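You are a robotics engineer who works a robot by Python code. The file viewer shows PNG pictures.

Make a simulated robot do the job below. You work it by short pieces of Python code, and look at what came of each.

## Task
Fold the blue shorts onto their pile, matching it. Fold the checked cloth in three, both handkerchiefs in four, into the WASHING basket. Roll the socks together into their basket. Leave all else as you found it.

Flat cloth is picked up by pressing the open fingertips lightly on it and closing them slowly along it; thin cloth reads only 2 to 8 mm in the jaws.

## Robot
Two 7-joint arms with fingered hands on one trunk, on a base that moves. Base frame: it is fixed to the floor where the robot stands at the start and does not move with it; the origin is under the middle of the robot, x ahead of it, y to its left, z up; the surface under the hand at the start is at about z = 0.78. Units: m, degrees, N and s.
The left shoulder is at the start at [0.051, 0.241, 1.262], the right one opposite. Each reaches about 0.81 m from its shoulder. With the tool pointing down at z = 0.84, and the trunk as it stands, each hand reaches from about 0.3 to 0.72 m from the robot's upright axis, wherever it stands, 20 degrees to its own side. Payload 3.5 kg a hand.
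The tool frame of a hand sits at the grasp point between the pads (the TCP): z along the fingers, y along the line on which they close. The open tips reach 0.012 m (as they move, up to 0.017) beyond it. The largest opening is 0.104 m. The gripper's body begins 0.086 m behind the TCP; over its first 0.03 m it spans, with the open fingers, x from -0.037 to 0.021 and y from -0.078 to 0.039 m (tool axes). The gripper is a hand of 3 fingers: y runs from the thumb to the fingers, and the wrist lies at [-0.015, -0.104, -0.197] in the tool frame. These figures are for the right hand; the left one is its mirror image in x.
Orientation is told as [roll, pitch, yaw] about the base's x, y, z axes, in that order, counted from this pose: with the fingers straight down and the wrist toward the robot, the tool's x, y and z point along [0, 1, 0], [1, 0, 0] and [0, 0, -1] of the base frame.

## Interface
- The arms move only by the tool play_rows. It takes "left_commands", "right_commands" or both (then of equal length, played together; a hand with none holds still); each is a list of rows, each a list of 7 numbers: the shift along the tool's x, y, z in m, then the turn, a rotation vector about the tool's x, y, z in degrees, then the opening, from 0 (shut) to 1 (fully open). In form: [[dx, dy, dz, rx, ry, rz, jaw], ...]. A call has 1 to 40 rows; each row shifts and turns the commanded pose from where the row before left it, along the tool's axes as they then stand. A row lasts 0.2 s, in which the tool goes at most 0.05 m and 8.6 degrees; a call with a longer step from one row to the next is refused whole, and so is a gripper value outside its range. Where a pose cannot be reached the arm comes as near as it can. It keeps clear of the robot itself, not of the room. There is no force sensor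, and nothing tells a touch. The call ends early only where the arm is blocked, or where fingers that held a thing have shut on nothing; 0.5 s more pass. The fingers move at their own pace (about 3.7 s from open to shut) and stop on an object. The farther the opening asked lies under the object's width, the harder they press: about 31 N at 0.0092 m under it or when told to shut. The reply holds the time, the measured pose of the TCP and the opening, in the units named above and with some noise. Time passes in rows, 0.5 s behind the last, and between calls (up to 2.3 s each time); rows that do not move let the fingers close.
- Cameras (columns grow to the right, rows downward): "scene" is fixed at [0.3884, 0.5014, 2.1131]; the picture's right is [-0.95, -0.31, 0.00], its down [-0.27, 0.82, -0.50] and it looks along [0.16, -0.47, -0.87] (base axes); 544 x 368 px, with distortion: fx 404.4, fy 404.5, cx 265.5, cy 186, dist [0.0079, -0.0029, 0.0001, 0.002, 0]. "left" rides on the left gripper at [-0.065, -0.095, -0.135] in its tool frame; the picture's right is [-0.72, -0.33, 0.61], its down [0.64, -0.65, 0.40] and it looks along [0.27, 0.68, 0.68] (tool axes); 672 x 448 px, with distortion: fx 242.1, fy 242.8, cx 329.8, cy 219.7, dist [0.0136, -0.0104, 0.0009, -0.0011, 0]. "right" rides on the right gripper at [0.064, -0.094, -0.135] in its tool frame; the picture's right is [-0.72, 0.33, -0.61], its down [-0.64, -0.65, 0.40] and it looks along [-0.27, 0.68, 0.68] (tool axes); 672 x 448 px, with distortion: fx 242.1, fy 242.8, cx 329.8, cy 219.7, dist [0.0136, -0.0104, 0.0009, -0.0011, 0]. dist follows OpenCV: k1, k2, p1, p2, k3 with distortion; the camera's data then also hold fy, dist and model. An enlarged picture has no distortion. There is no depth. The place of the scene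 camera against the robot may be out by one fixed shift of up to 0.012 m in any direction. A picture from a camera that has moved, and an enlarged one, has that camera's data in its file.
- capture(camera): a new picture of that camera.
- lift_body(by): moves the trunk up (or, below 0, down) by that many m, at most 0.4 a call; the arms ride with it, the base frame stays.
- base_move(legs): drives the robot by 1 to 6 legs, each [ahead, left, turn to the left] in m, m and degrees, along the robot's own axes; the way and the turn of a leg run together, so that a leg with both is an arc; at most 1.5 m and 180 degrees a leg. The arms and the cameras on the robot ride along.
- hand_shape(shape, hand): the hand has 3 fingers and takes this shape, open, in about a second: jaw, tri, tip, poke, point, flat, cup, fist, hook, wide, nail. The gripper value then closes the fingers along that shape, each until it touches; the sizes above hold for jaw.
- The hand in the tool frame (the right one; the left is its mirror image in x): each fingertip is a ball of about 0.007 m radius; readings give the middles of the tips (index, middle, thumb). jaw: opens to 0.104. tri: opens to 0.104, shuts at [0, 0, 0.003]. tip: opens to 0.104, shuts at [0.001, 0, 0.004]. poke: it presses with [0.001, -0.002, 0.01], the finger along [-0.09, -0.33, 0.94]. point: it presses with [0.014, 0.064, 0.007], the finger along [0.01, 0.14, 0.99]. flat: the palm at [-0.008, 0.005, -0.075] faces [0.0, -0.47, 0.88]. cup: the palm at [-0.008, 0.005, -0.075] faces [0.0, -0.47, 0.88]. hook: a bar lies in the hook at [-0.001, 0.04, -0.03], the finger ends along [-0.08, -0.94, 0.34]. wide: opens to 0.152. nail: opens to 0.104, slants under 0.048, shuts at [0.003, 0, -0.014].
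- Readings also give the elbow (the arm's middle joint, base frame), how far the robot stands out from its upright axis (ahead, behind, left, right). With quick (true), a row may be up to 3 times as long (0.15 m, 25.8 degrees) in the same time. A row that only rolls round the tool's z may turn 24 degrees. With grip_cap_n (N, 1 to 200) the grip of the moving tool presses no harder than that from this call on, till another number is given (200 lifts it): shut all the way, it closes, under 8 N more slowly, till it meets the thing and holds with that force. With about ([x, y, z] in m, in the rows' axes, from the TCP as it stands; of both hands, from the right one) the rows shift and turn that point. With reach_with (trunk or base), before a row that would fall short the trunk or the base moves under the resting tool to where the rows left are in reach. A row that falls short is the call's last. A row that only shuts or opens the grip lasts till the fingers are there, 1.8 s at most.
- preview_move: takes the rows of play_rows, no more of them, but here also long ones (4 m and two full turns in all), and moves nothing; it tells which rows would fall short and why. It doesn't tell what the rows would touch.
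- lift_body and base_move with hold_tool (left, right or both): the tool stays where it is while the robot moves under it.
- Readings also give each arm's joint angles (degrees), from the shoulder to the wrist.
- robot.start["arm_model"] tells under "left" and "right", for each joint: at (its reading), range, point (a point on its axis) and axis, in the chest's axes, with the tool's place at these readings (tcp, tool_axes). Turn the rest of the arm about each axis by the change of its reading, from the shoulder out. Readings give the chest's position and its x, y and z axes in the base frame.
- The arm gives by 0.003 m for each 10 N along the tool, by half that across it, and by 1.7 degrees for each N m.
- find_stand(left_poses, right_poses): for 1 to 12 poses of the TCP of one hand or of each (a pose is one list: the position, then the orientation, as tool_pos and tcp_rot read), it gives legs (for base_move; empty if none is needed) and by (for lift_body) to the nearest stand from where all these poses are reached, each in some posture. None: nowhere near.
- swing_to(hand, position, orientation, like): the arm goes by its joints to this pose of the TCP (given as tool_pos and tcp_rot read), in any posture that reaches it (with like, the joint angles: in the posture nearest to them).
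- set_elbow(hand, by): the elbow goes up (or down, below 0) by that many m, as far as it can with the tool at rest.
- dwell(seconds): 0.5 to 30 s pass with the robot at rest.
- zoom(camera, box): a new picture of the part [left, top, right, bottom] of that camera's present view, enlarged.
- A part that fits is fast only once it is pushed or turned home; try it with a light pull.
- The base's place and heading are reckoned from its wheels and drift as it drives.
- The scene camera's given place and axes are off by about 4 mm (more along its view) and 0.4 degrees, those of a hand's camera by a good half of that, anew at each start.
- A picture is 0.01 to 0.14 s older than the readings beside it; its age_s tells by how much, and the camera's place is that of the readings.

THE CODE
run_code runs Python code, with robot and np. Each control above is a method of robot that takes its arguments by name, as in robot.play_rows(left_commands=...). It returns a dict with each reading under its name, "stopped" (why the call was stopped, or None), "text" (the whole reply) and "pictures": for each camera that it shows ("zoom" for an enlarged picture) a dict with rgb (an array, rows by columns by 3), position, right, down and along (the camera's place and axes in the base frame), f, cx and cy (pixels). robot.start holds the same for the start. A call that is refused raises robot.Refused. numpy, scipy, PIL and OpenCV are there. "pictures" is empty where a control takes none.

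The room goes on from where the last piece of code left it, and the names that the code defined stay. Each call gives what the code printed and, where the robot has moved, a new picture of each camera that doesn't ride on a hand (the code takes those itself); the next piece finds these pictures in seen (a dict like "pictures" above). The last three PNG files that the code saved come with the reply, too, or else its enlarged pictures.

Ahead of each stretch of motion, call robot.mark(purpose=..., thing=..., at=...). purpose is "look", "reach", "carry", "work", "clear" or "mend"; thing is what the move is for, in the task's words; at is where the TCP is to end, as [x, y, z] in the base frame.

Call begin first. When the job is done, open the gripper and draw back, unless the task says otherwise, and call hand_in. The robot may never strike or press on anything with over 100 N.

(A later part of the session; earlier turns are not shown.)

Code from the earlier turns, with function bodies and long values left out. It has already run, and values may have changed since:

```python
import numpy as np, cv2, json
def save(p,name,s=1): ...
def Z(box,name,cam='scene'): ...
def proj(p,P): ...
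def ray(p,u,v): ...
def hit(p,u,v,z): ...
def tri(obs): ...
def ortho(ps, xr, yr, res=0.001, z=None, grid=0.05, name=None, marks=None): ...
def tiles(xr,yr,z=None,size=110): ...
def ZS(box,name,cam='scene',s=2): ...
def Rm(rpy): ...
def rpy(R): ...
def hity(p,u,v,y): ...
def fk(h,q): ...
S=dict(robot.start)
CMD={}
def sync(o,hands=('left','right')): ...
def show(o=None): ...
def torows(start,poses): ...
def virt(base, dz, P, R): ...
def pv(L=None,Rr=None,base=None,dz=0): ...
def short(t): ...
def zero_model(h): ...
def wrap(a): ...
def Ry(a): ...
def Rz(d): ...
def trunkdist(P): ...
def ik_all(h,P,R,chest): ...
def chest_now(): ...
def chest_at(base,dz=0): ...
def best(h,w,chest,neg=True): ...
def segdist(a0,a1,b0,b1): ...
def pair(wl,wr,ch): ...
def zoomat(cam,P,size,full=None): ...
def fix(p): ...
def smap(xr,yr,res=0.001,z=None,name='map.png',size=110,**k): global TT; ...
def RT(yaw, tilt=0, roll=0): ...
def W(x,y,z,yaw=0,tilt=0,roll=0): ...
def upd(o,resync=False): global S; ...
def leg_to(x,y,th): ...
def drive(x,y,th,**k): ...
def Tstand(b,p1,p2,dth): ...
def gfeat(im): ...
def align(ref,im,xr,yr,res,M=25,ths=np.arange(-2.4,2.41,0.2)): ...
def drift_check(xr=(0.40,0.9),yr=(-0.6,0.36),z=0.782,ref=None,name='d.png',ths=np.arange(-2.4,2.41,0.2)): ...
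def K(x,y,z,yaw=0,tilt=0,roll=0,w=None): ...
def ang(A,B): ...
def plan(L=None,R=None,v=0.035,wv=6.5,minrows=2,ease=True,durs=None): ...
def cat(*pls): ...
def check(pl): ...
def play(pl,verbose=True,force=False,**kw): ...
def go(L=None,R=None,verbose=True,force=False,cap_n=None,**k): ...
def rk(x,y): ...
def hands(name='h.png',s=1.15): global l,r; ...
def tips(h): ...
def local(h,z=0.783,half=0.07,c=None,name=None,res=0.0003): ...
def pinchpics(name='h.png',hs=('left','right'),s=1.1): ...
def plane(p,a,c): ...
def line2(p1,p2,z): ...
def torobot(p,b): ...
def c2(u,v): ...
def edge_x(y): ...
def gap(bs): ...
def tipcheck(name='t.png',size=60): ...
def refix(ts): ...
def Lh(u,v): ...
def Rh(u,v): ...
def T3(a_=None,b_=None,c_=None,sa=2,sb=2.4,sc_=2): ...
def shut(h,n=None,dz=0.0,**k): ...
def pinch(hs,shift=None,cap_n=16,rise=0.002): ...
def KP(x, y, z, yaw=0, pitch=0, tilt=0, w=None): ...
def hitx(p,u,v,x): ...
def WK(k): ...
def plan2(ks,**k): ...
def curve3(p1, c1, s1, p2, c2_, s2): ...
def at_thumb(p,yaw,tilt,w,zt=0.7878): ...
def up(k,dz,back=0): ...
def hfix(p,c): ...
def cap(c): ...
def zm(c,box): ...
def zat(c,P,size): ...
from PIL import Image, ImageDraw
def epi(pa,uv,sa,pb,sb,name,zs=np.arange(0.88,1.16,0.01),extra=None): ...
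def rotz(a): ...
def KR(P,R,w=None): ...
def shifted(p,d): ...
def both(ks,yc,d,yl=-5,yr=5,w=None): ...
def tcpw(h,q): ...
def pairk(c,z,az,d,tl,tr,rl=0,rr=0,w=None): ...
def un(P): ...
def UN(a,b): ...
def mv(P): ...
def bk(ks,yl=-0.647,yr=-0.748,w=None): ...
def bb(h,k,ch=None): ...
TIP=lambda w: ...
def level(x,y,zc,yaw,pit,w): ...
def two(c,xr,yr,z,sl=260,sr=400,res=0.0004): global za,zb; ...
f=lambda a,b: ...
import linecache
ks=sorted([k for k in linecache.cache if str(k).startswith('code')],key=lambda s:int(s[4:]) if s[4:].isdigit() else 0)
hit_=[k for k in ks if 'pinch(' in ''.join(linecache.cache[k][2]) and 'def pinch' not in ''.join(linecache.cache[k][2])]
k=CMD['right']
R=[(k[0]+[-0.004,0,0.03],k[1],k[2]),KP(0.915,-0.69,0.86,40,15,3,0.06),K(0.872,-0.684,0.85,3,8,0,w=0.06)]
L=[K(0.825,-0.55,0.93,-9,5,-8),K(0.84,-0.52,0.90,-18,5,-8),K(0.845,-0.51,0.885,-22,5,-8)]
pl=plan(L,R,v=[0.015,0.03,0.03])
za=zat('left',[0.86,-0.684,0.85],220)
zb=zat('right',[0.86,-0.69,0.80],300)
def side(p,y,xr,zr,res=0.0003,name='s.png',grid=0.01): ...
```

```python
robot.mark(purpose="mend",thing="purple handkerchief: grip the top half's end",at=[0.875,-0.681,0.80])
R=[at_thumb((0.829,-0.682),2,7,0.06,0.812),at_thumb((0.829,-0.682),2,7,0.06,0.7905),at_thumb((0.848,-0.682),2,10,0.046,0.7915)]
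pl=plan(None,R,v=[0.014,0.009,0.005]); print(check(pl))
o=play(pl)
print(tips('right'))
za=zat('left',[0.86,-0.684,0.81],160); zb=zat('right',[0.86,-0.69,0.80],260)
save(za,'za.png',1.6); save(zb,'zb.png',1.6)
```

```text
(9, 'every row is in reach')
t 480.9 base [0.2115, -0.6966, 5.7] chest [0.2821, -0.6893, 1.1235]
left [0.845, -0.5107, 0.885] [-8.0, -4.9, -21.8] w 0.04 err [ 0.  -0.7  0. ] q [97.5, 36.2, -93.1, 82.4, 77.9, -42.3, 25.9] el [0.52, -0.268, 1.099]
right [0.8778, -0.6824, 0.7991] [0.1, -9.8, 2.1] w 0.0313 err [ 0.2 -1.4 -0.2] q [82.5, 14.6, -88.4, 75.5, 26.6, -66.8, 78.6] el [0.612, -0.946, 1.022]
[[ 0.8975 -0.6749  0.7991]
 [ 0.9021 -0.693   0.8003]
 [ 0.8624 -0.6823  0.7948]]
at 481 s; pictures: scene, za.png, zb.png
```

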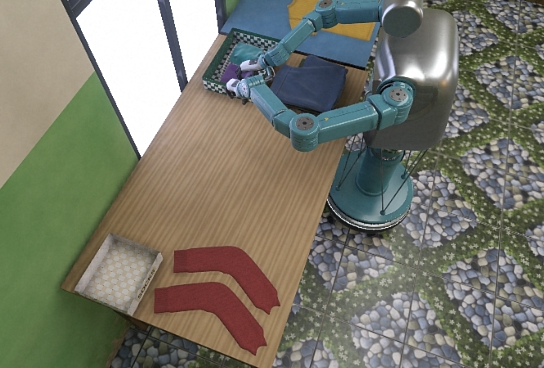

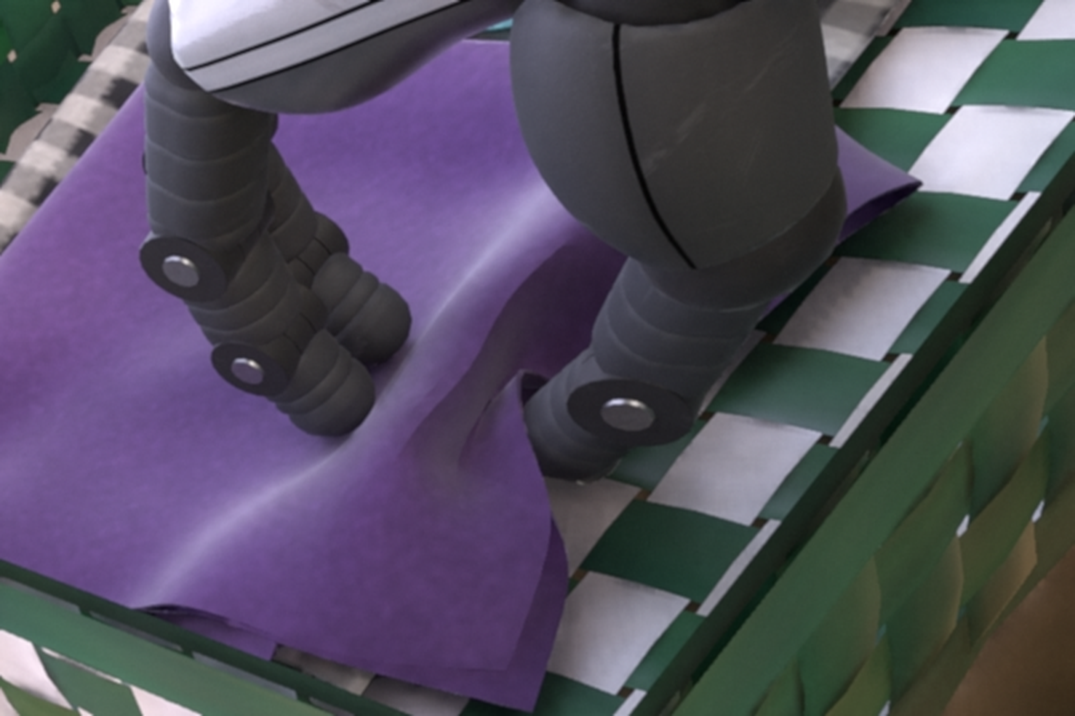

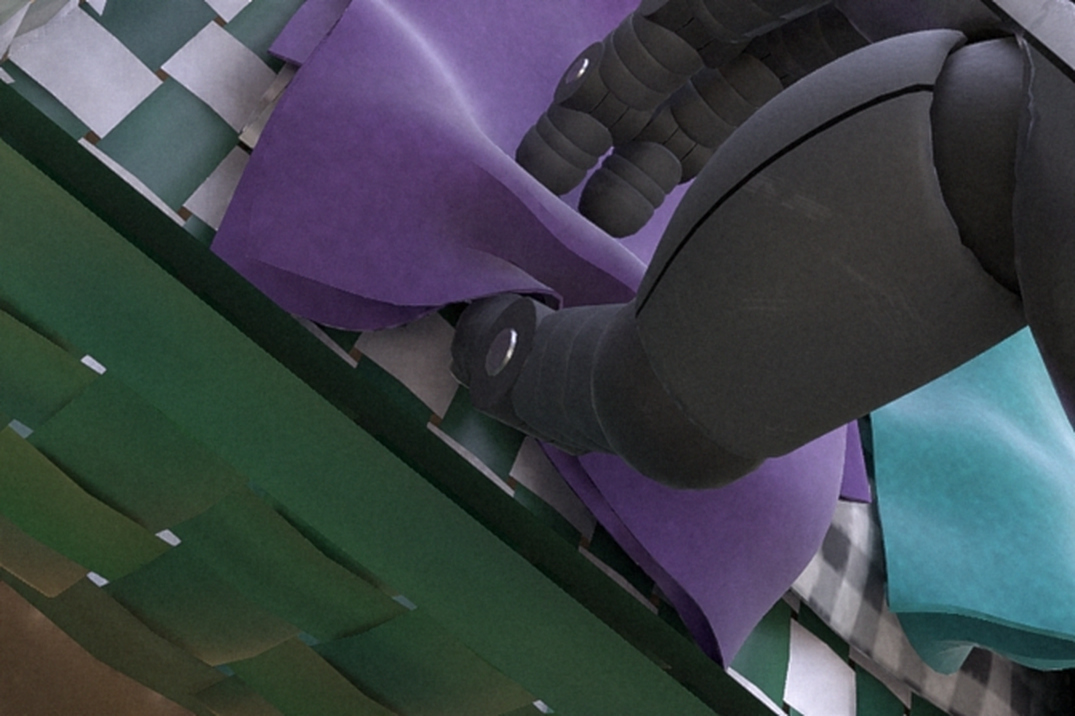

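```python
robot.mark(purpose="mend",thing="purple handkerchief: grip the top half's end",at=[0.876,-0.681,0.811])
j=CMD['right'][2]
k=K(0.882,-0.681,0.811,2,16,0); R=[(k[0],k[1],j)]
o=play(plan(None,R,v=0.007,ease=False))
print(tips('right'))
k=K(0.875,-0.681,0.812,2,16,0)
o=go(None,[(k[0],k[1],0.0),(k[0],k[1],0.0)],durs=[6,1],ease=False,cap_n=16)
print(S['right_fingertips'],tips('right'))
za=zat('left',[0.87,-0.684,0.81],160); zb=zat('right',[0.87,-0.69,0.80],260)
save(za,'za.png',1.6); save(zb,'zb.png',1.6)
```

```text
t 481.9 base [0.2115, -0.6966, 5.7] chest [0.2821, -0.6894, 1.1235]
left [0.845, -0.5106, 0.885] [-8.0, -4.9, -21.7] w 0.04 err [ 0.  -0.6  0. ] q [97.5, 36.2, -93.1, 82.4, 77.9, -42.2, 25.9] el [0.52, -0.268, 1.099]
right [0.8821, -0.6827, 0.8108] [0.2, -16.0, 2.1] w 0.0397 err [ 0.1 -1.7 -0.2] q [82.0, 15.9, -89.3, 79.4, 18.9, -67.7, 83.3] el [0.61, -0.954, 1.019]
[[ 0.9095 -0.6754  0.8145]
 [ 0.911  -0.6931  0.8148]
 [ 0.8553 -0.6846  0.7996]]
t 486.0 base [0.2115, -0.6966, 5.7] chest [0.2821, -0.6893, 1.1235]
left [0.845, -0.5106, 0.885] [-8.0, -4.9, -21.7] w 0.04 err [ 0.  -0.6  0. ] q [97.5, 36.2, -93.1, 82.4, 77.9, -42.3, 25.9] el [0.52, -0.268, 1.099]
right [0.8756, -0.6828, 0.8118] [0.2, -15.9, 2.1] w 0.0067 err [ 0.6 -1.8 -0.2] q [81.7, 16.5, -89.2, 81.4, 18.6, -69.0, 83.8] el [0.61, -0.957, 1.018]
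[[0.0067, 0.0082, 0.003], [-0.0107, 0.0082, 0.0019], [0.0003, -0.0042, 0.0008]] [[ 0.8841 -0.6758  0.8112]
 [ 0.8844 -0.6932  0.8122]
 [ 0.8718 -0.6826  0.8099]]
at 487 s; pictures: scene, za.png, zb.png
```

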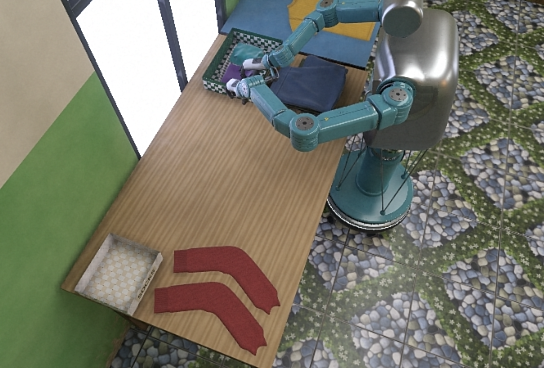

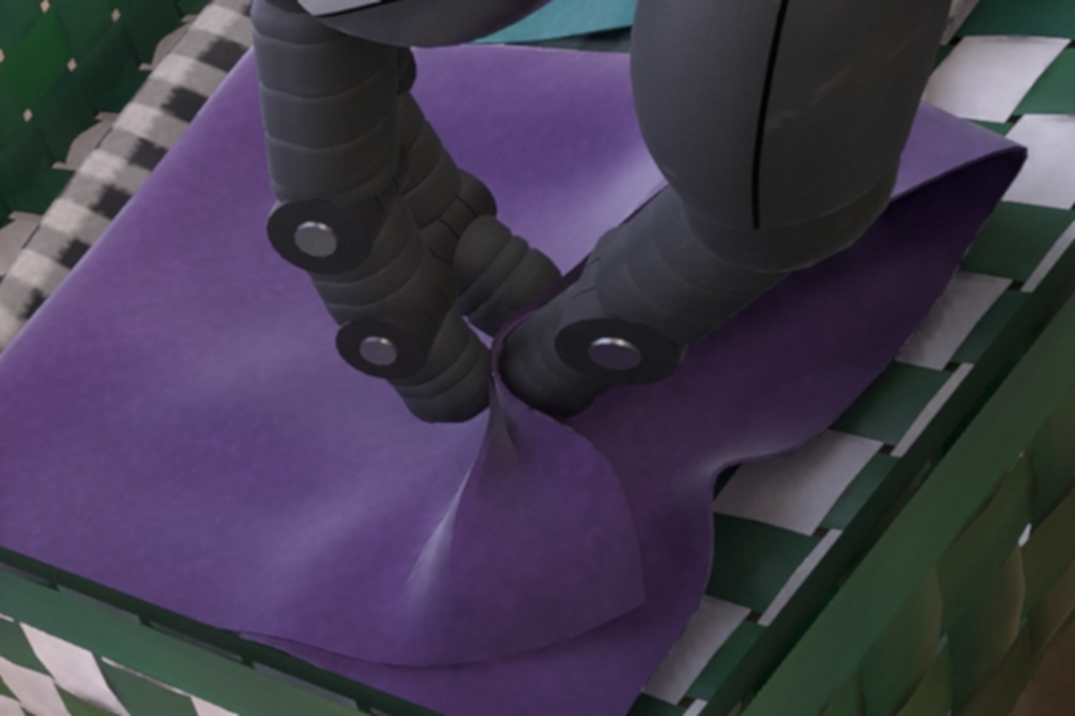

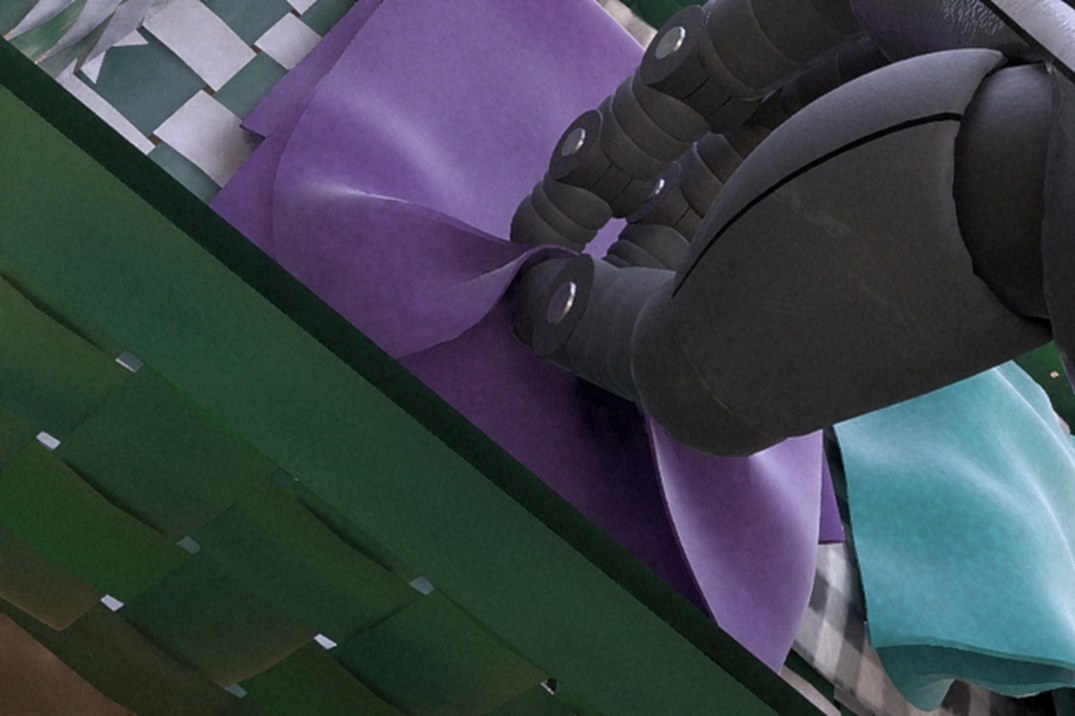

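```python
robot.mark(purpose="mend",thing="purple handkerchief: grip both layers of the end",at=[0.872,-0.688,0.796])
R=[at_thumb((0.842,-0.686),2,9,0.044,0.806),at_thumb((0.842,-0.688),2,8,0.044,0.789)]
pl=plan(None,R,v=0.008,durs=[7,3]); print(check(pl))
o=play(pl)
print(tips('right'))
za=zat('left',[0.87,-0.684,0.81],160); zb=zat('right',[0.87,-0.69,0.80],260)
save(za,'za.png',1.6); save(zb,'zb.png',1.6)
```

```text
(13, 'every row is in reach')
t 490.6 base [0.2115, -0.6966, 5.7] chest [0.2818, -0.6893, 1.123]
left [0.8447, -0.5105, 0.8851] [-8.0, -4.9, -21.7] w 0.04 err [-0.3 -0.5  0.1] q [97.6, 36.3, -93.1, 82.5, 77.9, -42.3, 26.0] el [0.52, -0.268, 1.099]
right [0.8714, -0.6877, 0.7993] [-0.1, -7.8, 2.2] w 0.042 err [ 0.6 -0.7  3.7] q [83.0, 15.6, -88.2, 76.7, 29.3, -67.8, 77.2] el [0.612, -0.951, 1.024]
[[ 0.9    -0.6801  0.7993]
 [ 0.8997 -0.6977  0.7986]
 [ 0.8433 -0.6903  0.7915]]
at 491 s; pictures: scene, za.png, zb.png
```

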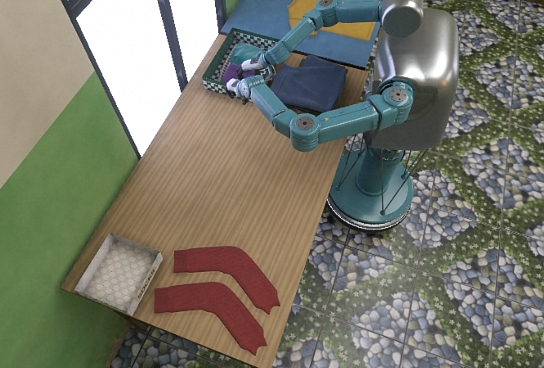

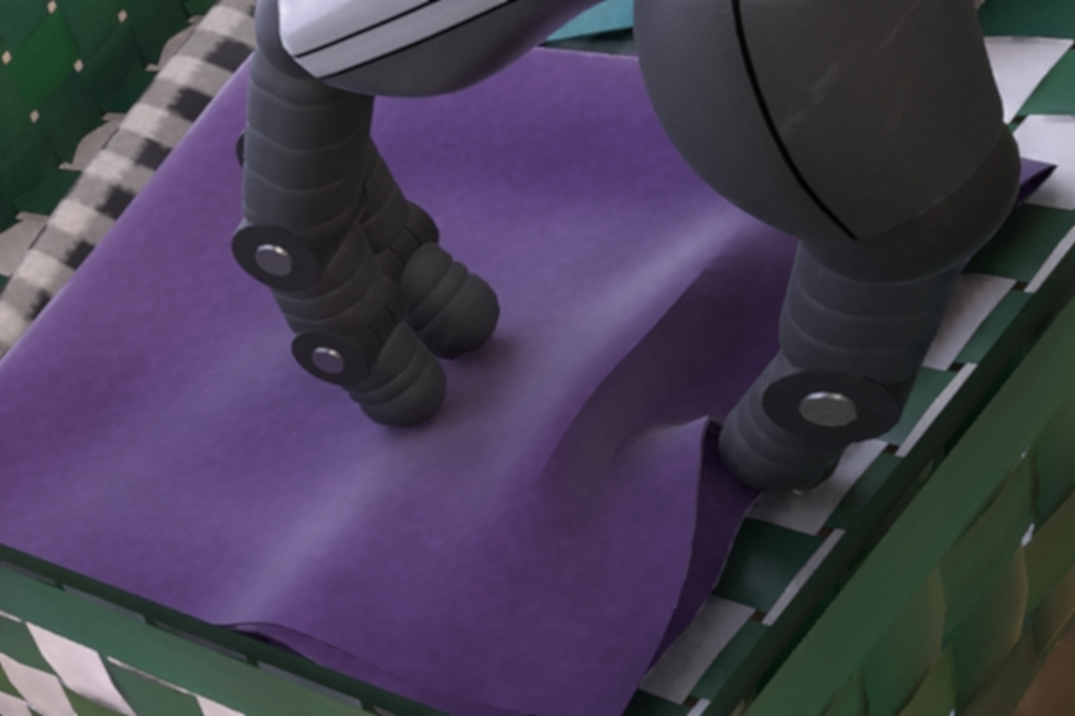

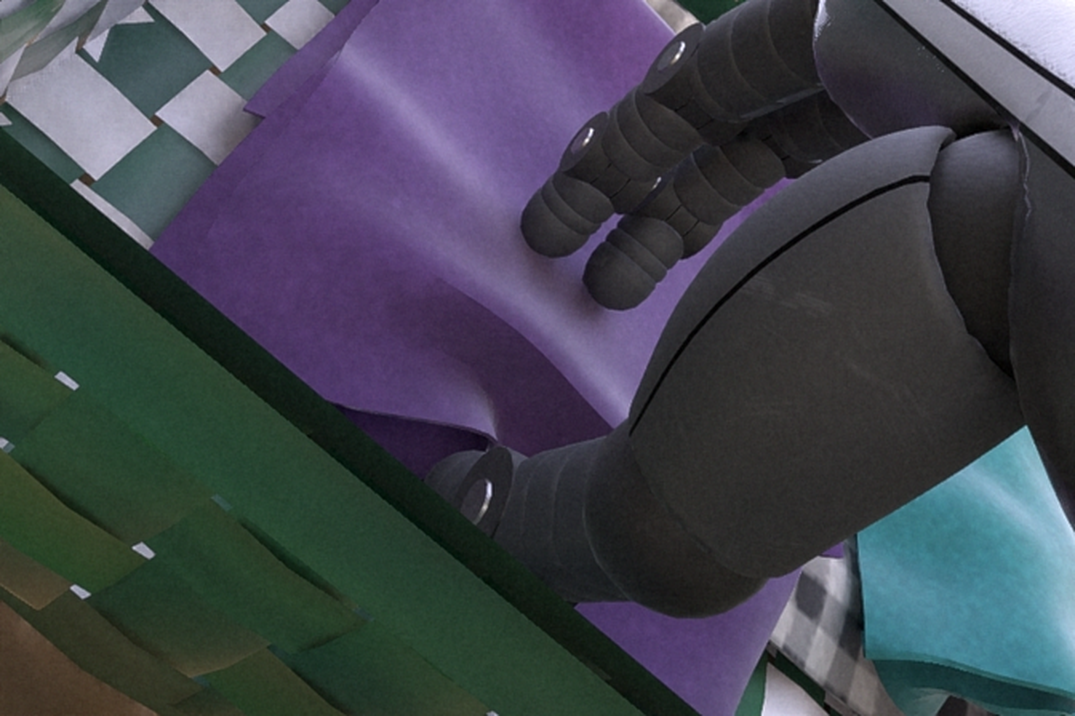

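```python
robot.mark(purpose="mend",thing="purple handkerchief: grip both layers of the end",at=[0.875,-0.716,0.80])
R=[at_thumb((0.836,-0.695),2,6,0.044,0.815),at_thumb((0.842,-0.716),2,6,0.044,0.815)]
pl=plan(None,R,v=0.012); print(check(pl))
o=play(pl)
print(tips('right'))
two([0.87,-0.70,0.80],(0.80,0.94),(-0.79,-0.61),0.792,200,300,0.0003)
save(za,'za.png',1.6); save(zb,'zb.png',1.6)
```

```text
(6, 'every row is in reach')
t 492.3 base [0.2115, -0.6966, 5.7] chest [0.2823, -0.6893, 1.1228]
left [0.845, -0.5105, 0.885] [-8.0, -4.9, -21.7] w 0.04 err [ 0.  -0.5  0. ] q [97.6, 36.3, -93.1, 82.5, 77.9, -42.3, 26.0] el [0.52, -0.268, 1.099]
right [0.8709, -0.7164, 0.8206] [0.1, -6.0, 2.2] w 0.0432 err [-0.2 -1.4  0. ] q [84.4, 21.1, -85.7, 82.0, 33.3, -69.6, 73.7] el [0.612, -0.98, 1.034]
[[ 0.8995 -0.7088  0.8197]
 [ 0.8991 -0.7264  0.819 ]
 [ 0.8411 -0.718   0.8141]]
at 492 s; pictures: scene, ab.png, za.png, zb.png
```

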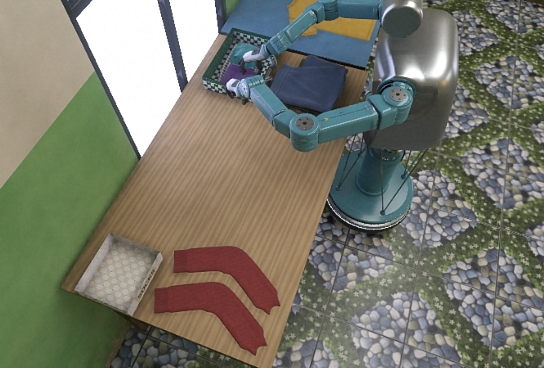

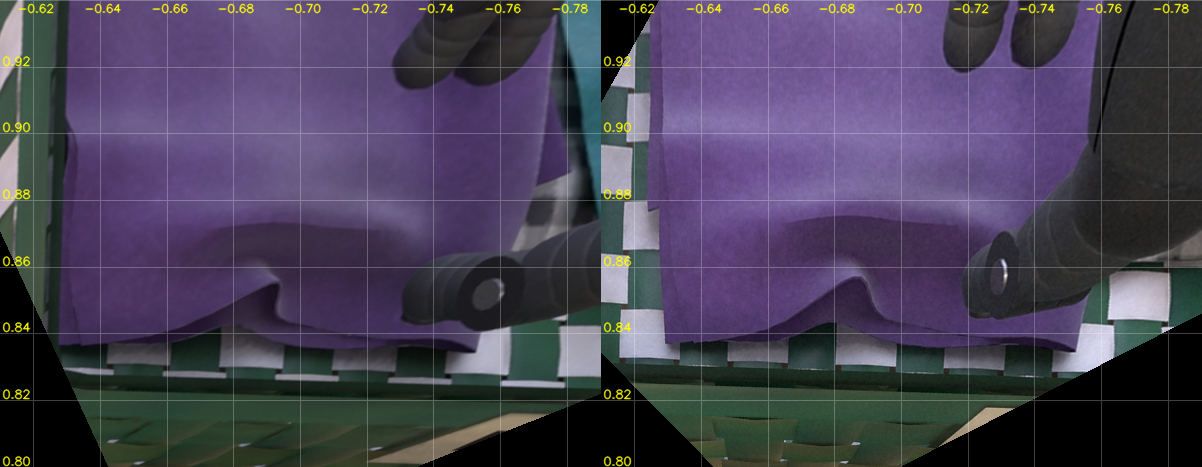

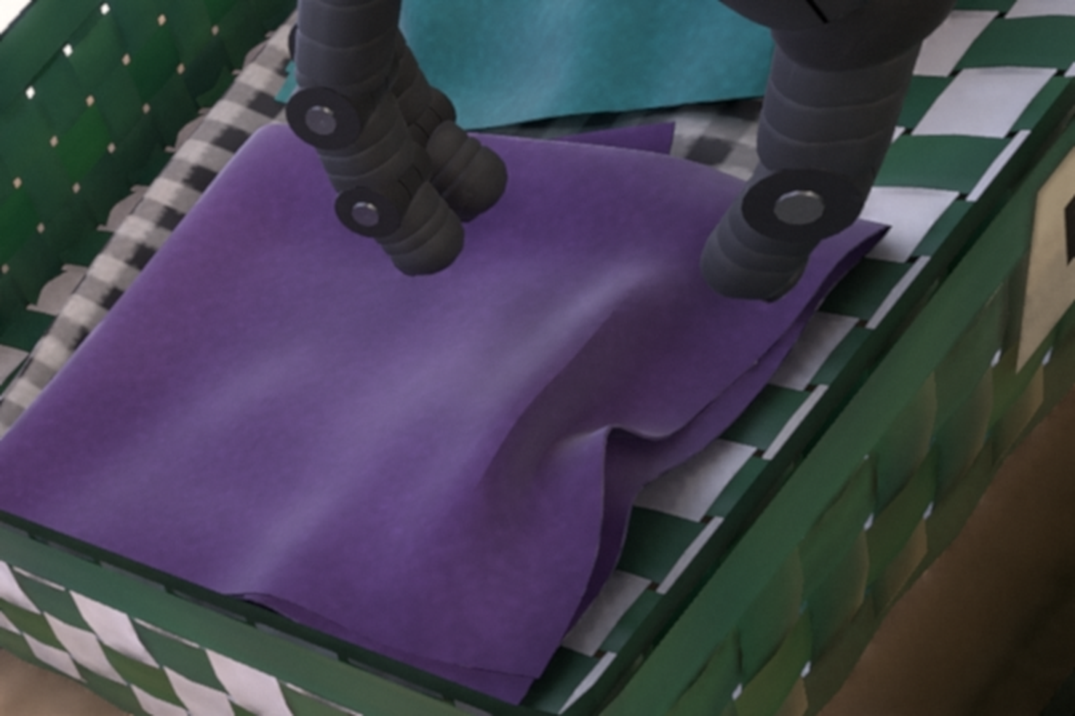

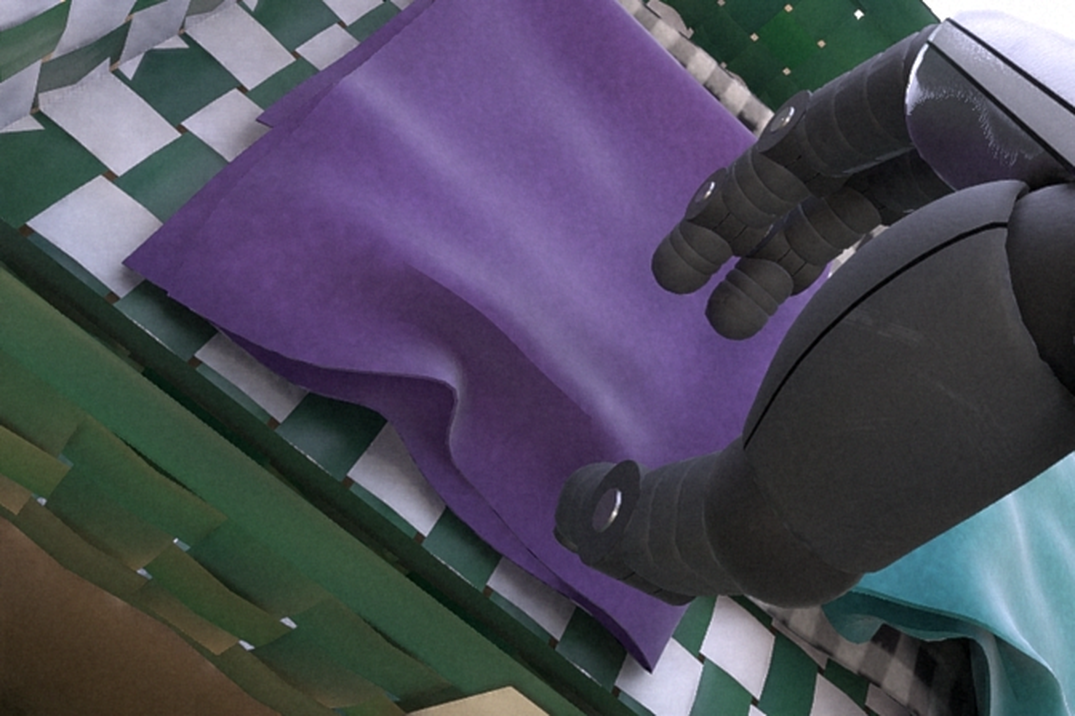

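```python
robot.mark(purpose="mend",thing="purple handkerchief: grip both layers of the end",at=[0.895,-0.716,0.80])
o=play(plan(None,[at_thumb((0.848,-0.717),2,6,0.044,0.7915)],v=0.009))
print(tips('right'))
o=pinch(['right'],{'right':0.0185},16,0.0022)
print(tips('right'))
za=zat('left',[0.88,-0.70,0.81],170); zb=zat('right',[0.88,-0.70,0.80],300)
save(za,'za.png',1.6); save(zb,'zb.png',1.6)
```

```text
t 493.7 base [0.2114, -0.6966, 5.7] chest [0.2817, -0.6893, 1.1235]
left [0.8448, -0.5105, 0.8852] [-8.0, -4.9, -21.7] w 0.04 err [-0.2 -0.5  0.2] q [97.5, 36.2, -93.1, 82.4, 77.9, -42.2, 25.9] el [0.52, -0.268, 1.099]
right [0.8778, -0.7174, 0.7994] [0.2, -6.0, 2.2] w 0.0435 err [ 0.7 -1.4  2.3] q [83.3, 19.9, -87.5, 77.8, 32.5, -65.8, 74.1] el [0.61, -0.974, 1.028]
[[ 0.9064 -0.7098  0.7985]
 [ 0.906  -0.7274  0.7978]
 [ 0.848  -0.719   0.7929]]
t 497.0 base [0.2115, -0.6966, 5.7] chest [0.2819, -0.6893, 1.1234]
left [0.8449, -0.5105, 0.8852] [-8.0, -4.9, -21.7] w 0.04 err [-0.1 -0.5  0.2] q [97.6, 36.2, -93.1, 82.4, 77.9, -42.3, 25.9] el [0.52, -0.268, 1.099]
right [0.8955, -0.7163, 0.8004] [0.1, -6.1, 2.2] w 0.0067 err [ 0.1 -1.   1.1] q [83.7, 17.7, -86.8, 72.0, 33.7, -63.2, 71.1] el [0.613, -0.963, 1.029]
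right [[0.0049, 0.0094, 0.0042], [-0.0107, 0.0098, 0.0032], [0.0008, -0.0072, 0.0022]]
[[ 0.9051 -0.711   0.7972]
 [ 0.906  -0.7266  0.7982]
 [ 0.8885 -0.7158  0.7974]]
at 497 s; pictures: scene, za.png, zb.png
```

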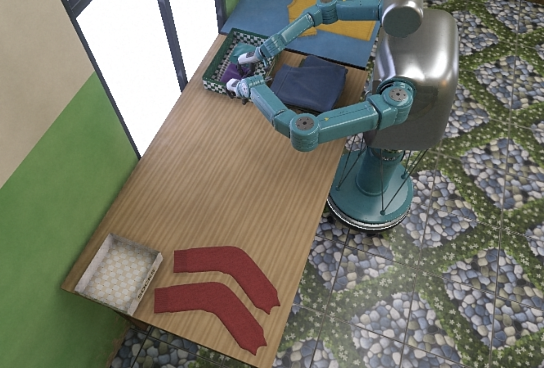

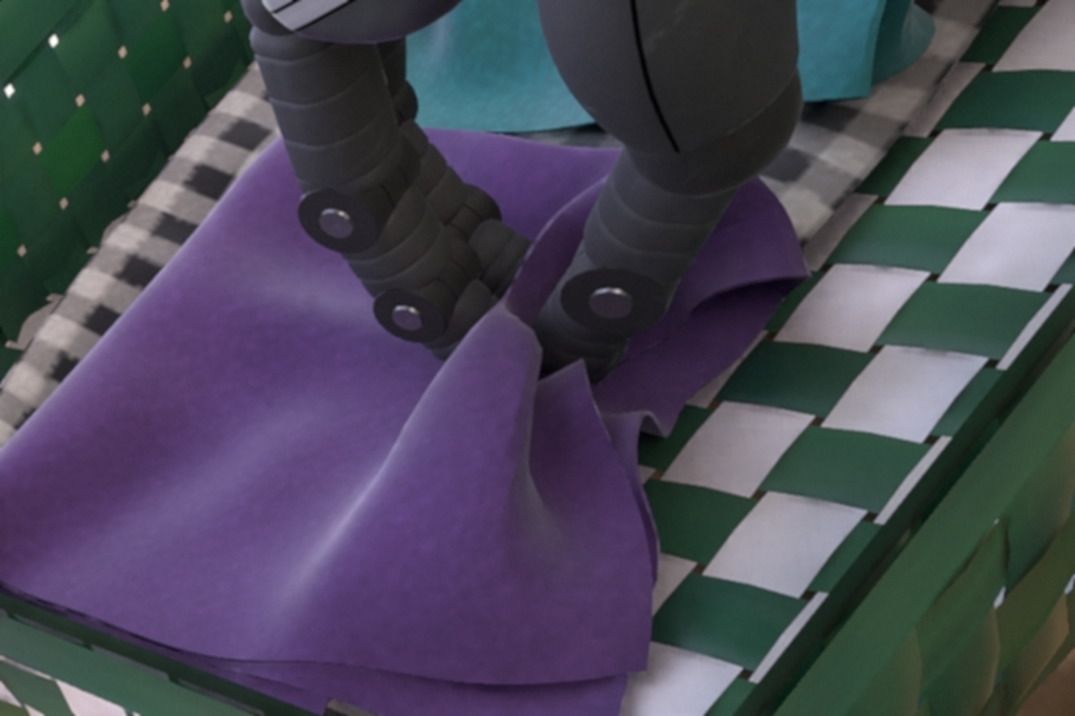

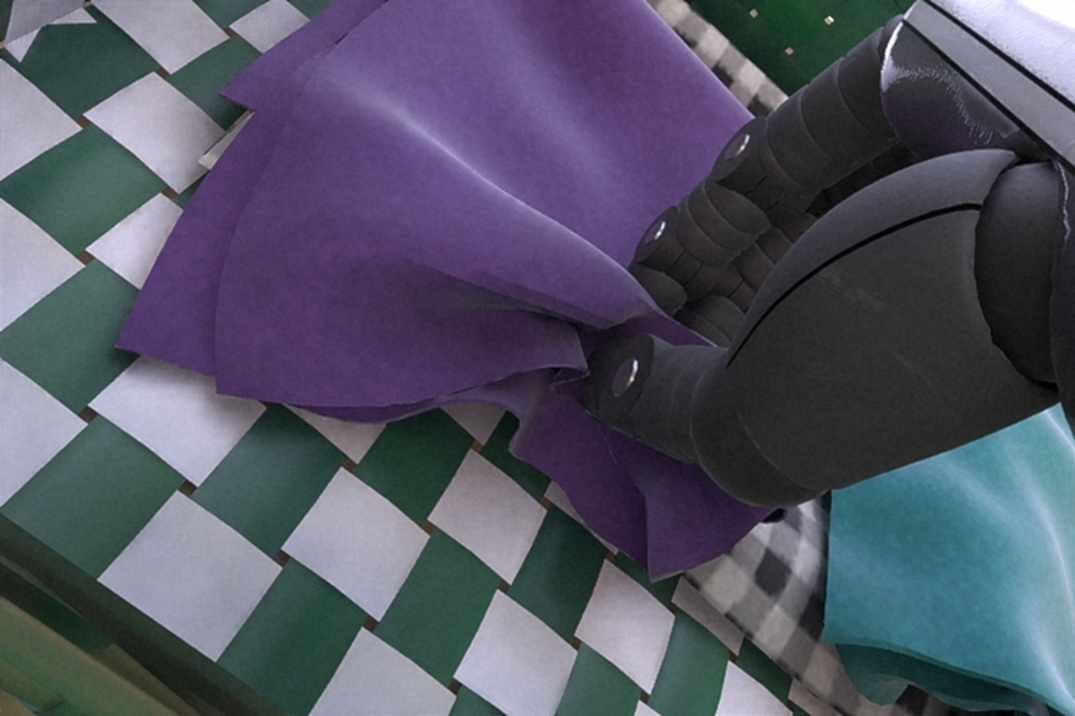

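```python
robot.mark(purpose="mend",thing="purple handkerchief: lay its top half again",at=[0.915,-0.714,0.85])
o=play(plan(None,[K(0.90,-0.716,0.825,2,10,0),K(0.915,-0.714,0.85,2,15,0)],v=0.013))
print(S['right_fingertips'])
za=zat('left',[0.90,-0.70,0.82],190); zb=zat('right',[0.89,-0.70,0.81],300)
save(za,'za.png',1.6); save(zb,'zb.png',1.6)
zc=zat('scene',[0.91,-0.70,0.82],70); save(zc,'zc.png',2)
```

```text
t 498.6 base [0.2115, -0.6966, 5.7] chest [0.2822, -0.6893, 1.123]
left [0.845, -0.5106, 0.8851] [-8.0, -4.9, -21.8] w 0.04 err [ 0.  -0.6  0.1] q [97.6, 36.3, -93.1, 82.5, 77.9, -42.3, 26.0] el [0.52, -0.268, 1.099]
right [0.9152, -0.715, 0.8504] [0.0, -15.0, 2.2] w 0.0032 err [ 0.2 -1.   0.4] q [86.8, 19.5, -87.0, 77.2, 26.7, -64.6, 75.6] el [0.616, -0.972, 1.045]
[[0.0065, 0.008, 0.0033], [-0.0096, 0.0078, 0.0031], [0.0021, -0.0075, 0.0015]]
at 499 s; pictures: scene, za.png, zb.png, zc.png
```

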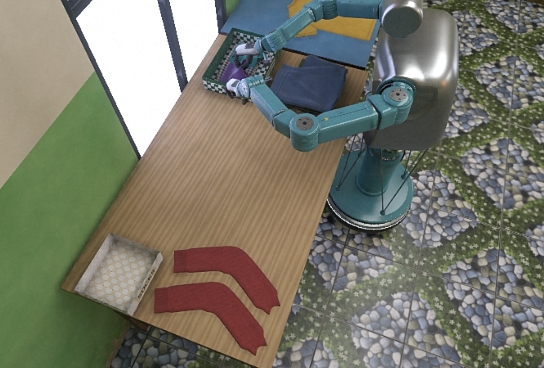

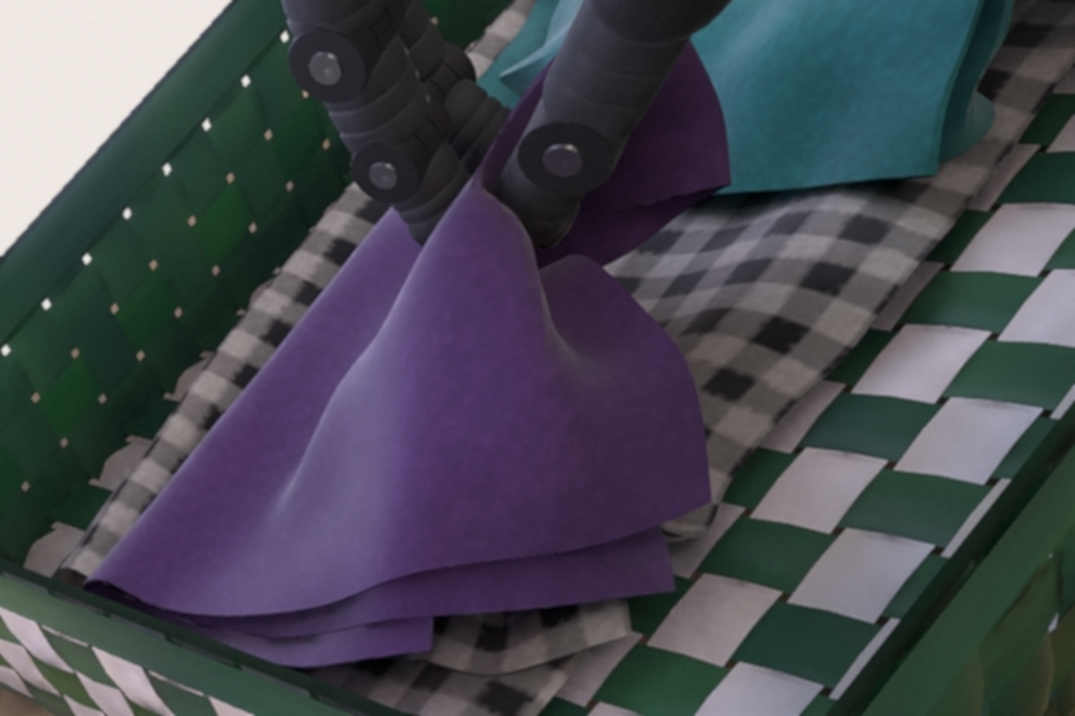

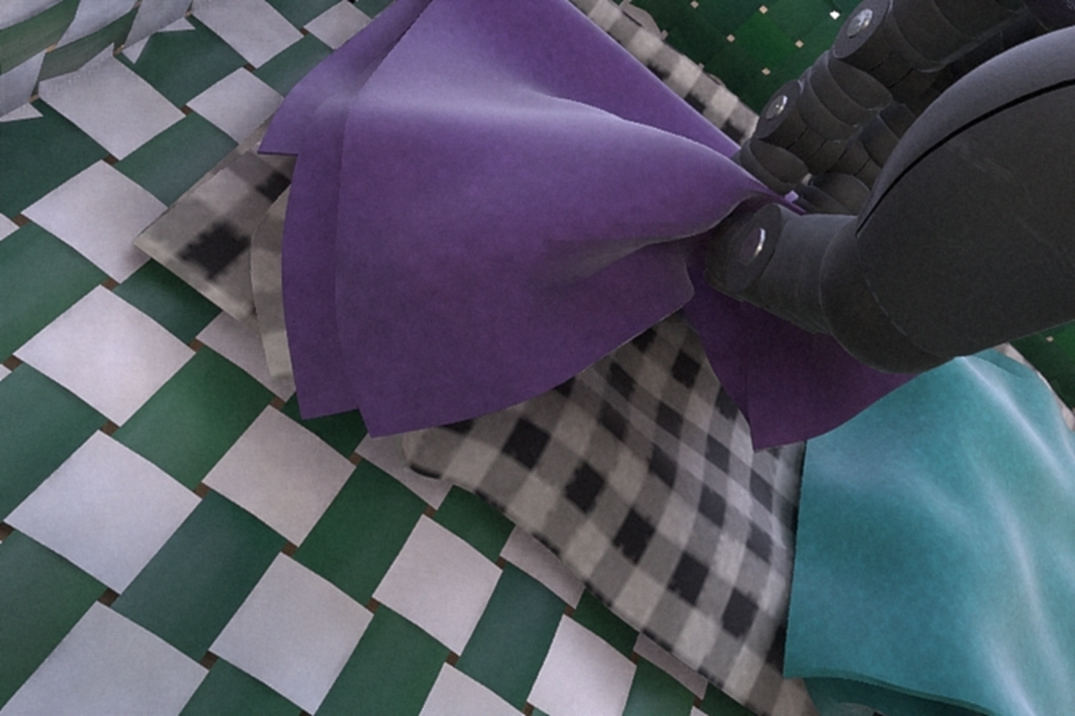

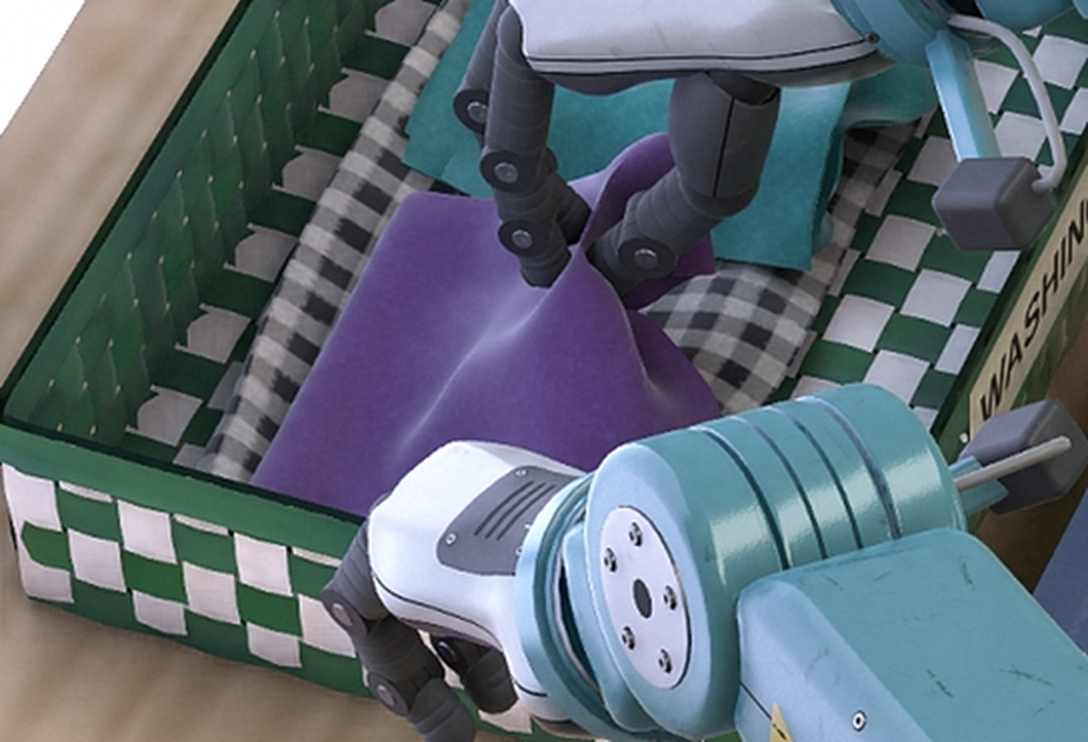

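```python
def bright(p,name,s=1.6,g=0.6):
    im=(255*(p['rgb']/255.)**g).astype(np.uint8); save(im,name,s)
za=zat('left',[0.905,-0.735,0.83],90); zb=zat('right',[0.905,-0.735,0.83],150)
bright(za,'za.png'); bright(zb,'zb.png')
m=smap((0.82,1.04),(-0.84,-0.60),0.0004,0.80,'m.png',size=70,grid=0.02)
```

```text
at 499 s; pictures: za.png, zb.png, m.png
```

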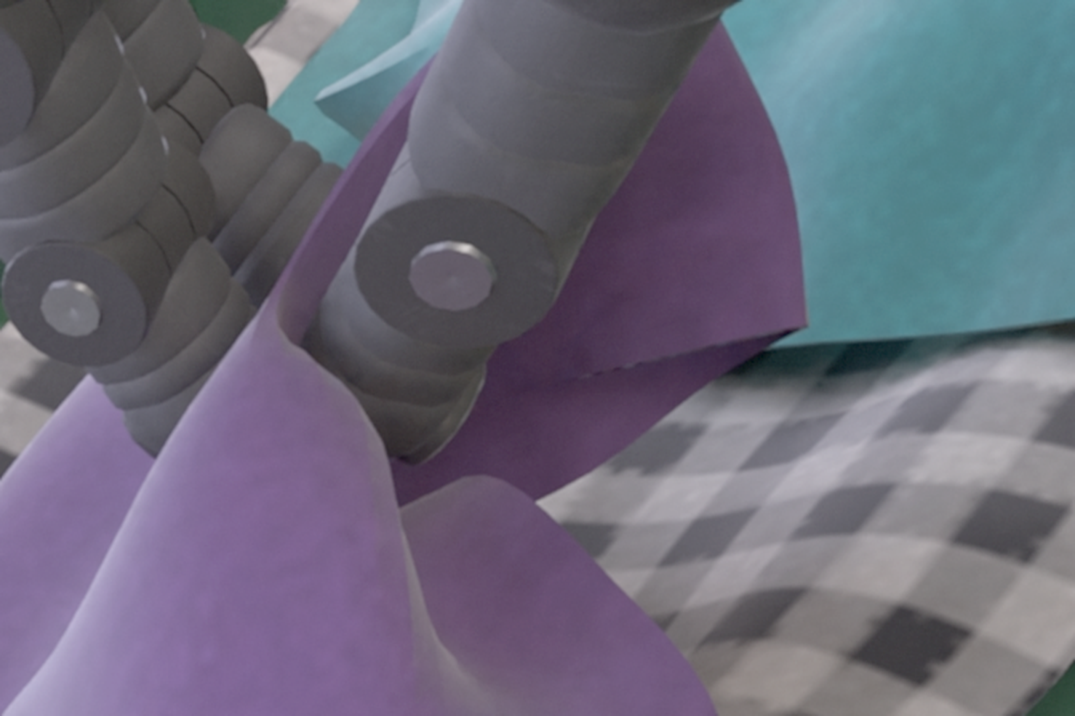

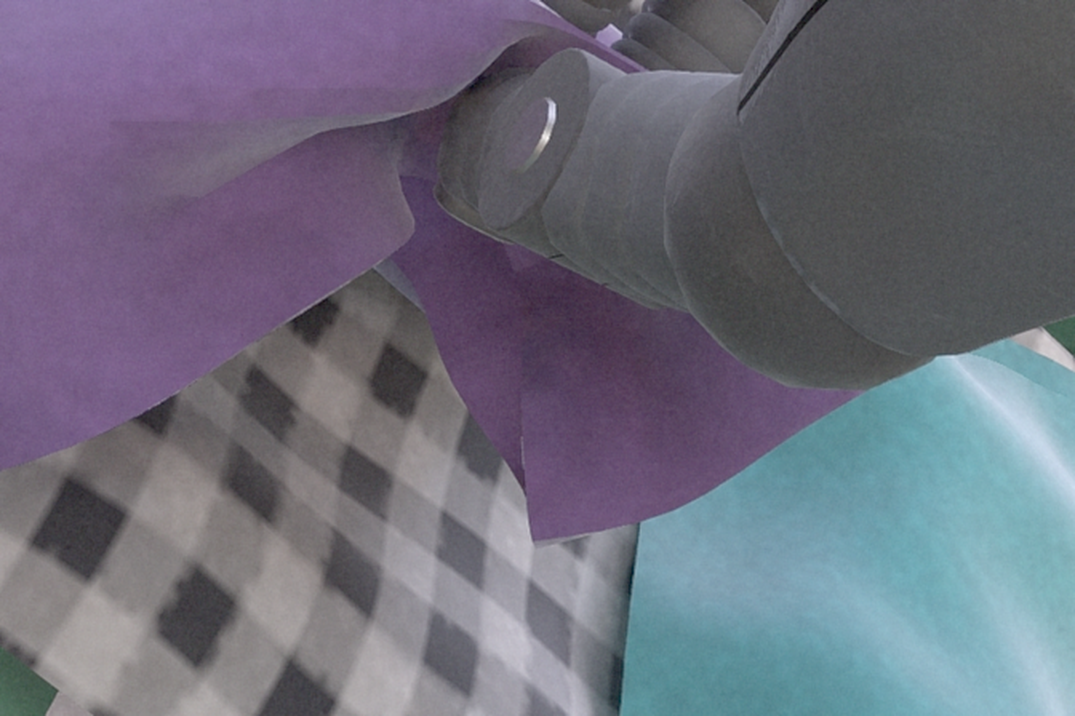

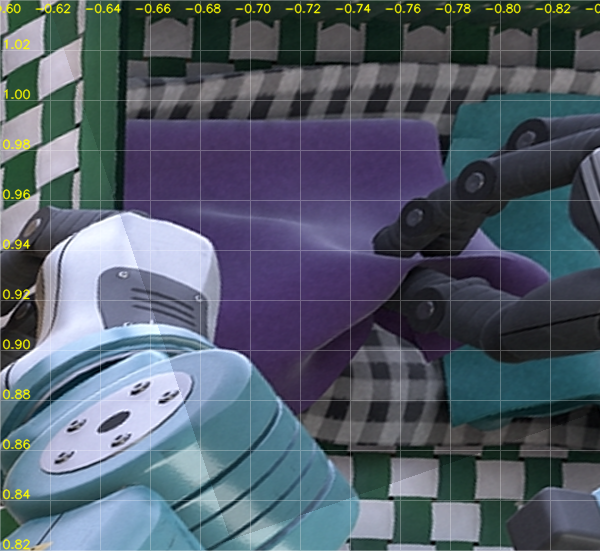

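```python
robot.mark(purpose="mend",thing="purple handkerchief: lay its top half again",at=[0.965,-0.712,0.89])
o=play(plan(None,[K(0.94,-0.713,0.875,2,22,0),K(0.965,-0.712,0.89,2,28,0)],v=0.016))
print(S['right_fingertips'])
za=zat('left',[0.94,-0.70,0.84],200); zb=zat('right',[0.94,-0.70,0.83],300)
bright(za,'za.png',g=0.75); bright(zb,'zb.png',g=0.75)
zc=zat('scene',[0.94,-0.70,0.84],70); save(zc,'zc.png',2)
```

```text
t 500.4 base [0.2115, -0.6966, 5.7] chest [0.2822, -0.6893, 1.123]
left [0.845, -0.5106, 0.885] [-8.0, -4.9, -21.8] w 0.04 err [ 0.  -0.6  0. ] q [97.6, 36.3, -93.1, 82.5, 77.9, -42.3, 26.0] el [0.52, -0.268, 1.099]
right [0.965, -0.7128, 0.8899] [0.1, -28.1, 2.1] w 0.0032 err [ 0.  -0.8 -0.1] q [87.1, 17.4, -86.3, 71.4, 13.2, -58.7, 80.4] el [0.618, -0.96, 1.046]
[[0.0065, 0.008, 0.0033], [-0.0096, 0.0078, 0.0031], [0.0021, -0.0075, 0.0015]]
at 500 s; pictures: scene, za.png, zb.png, zc.png
```

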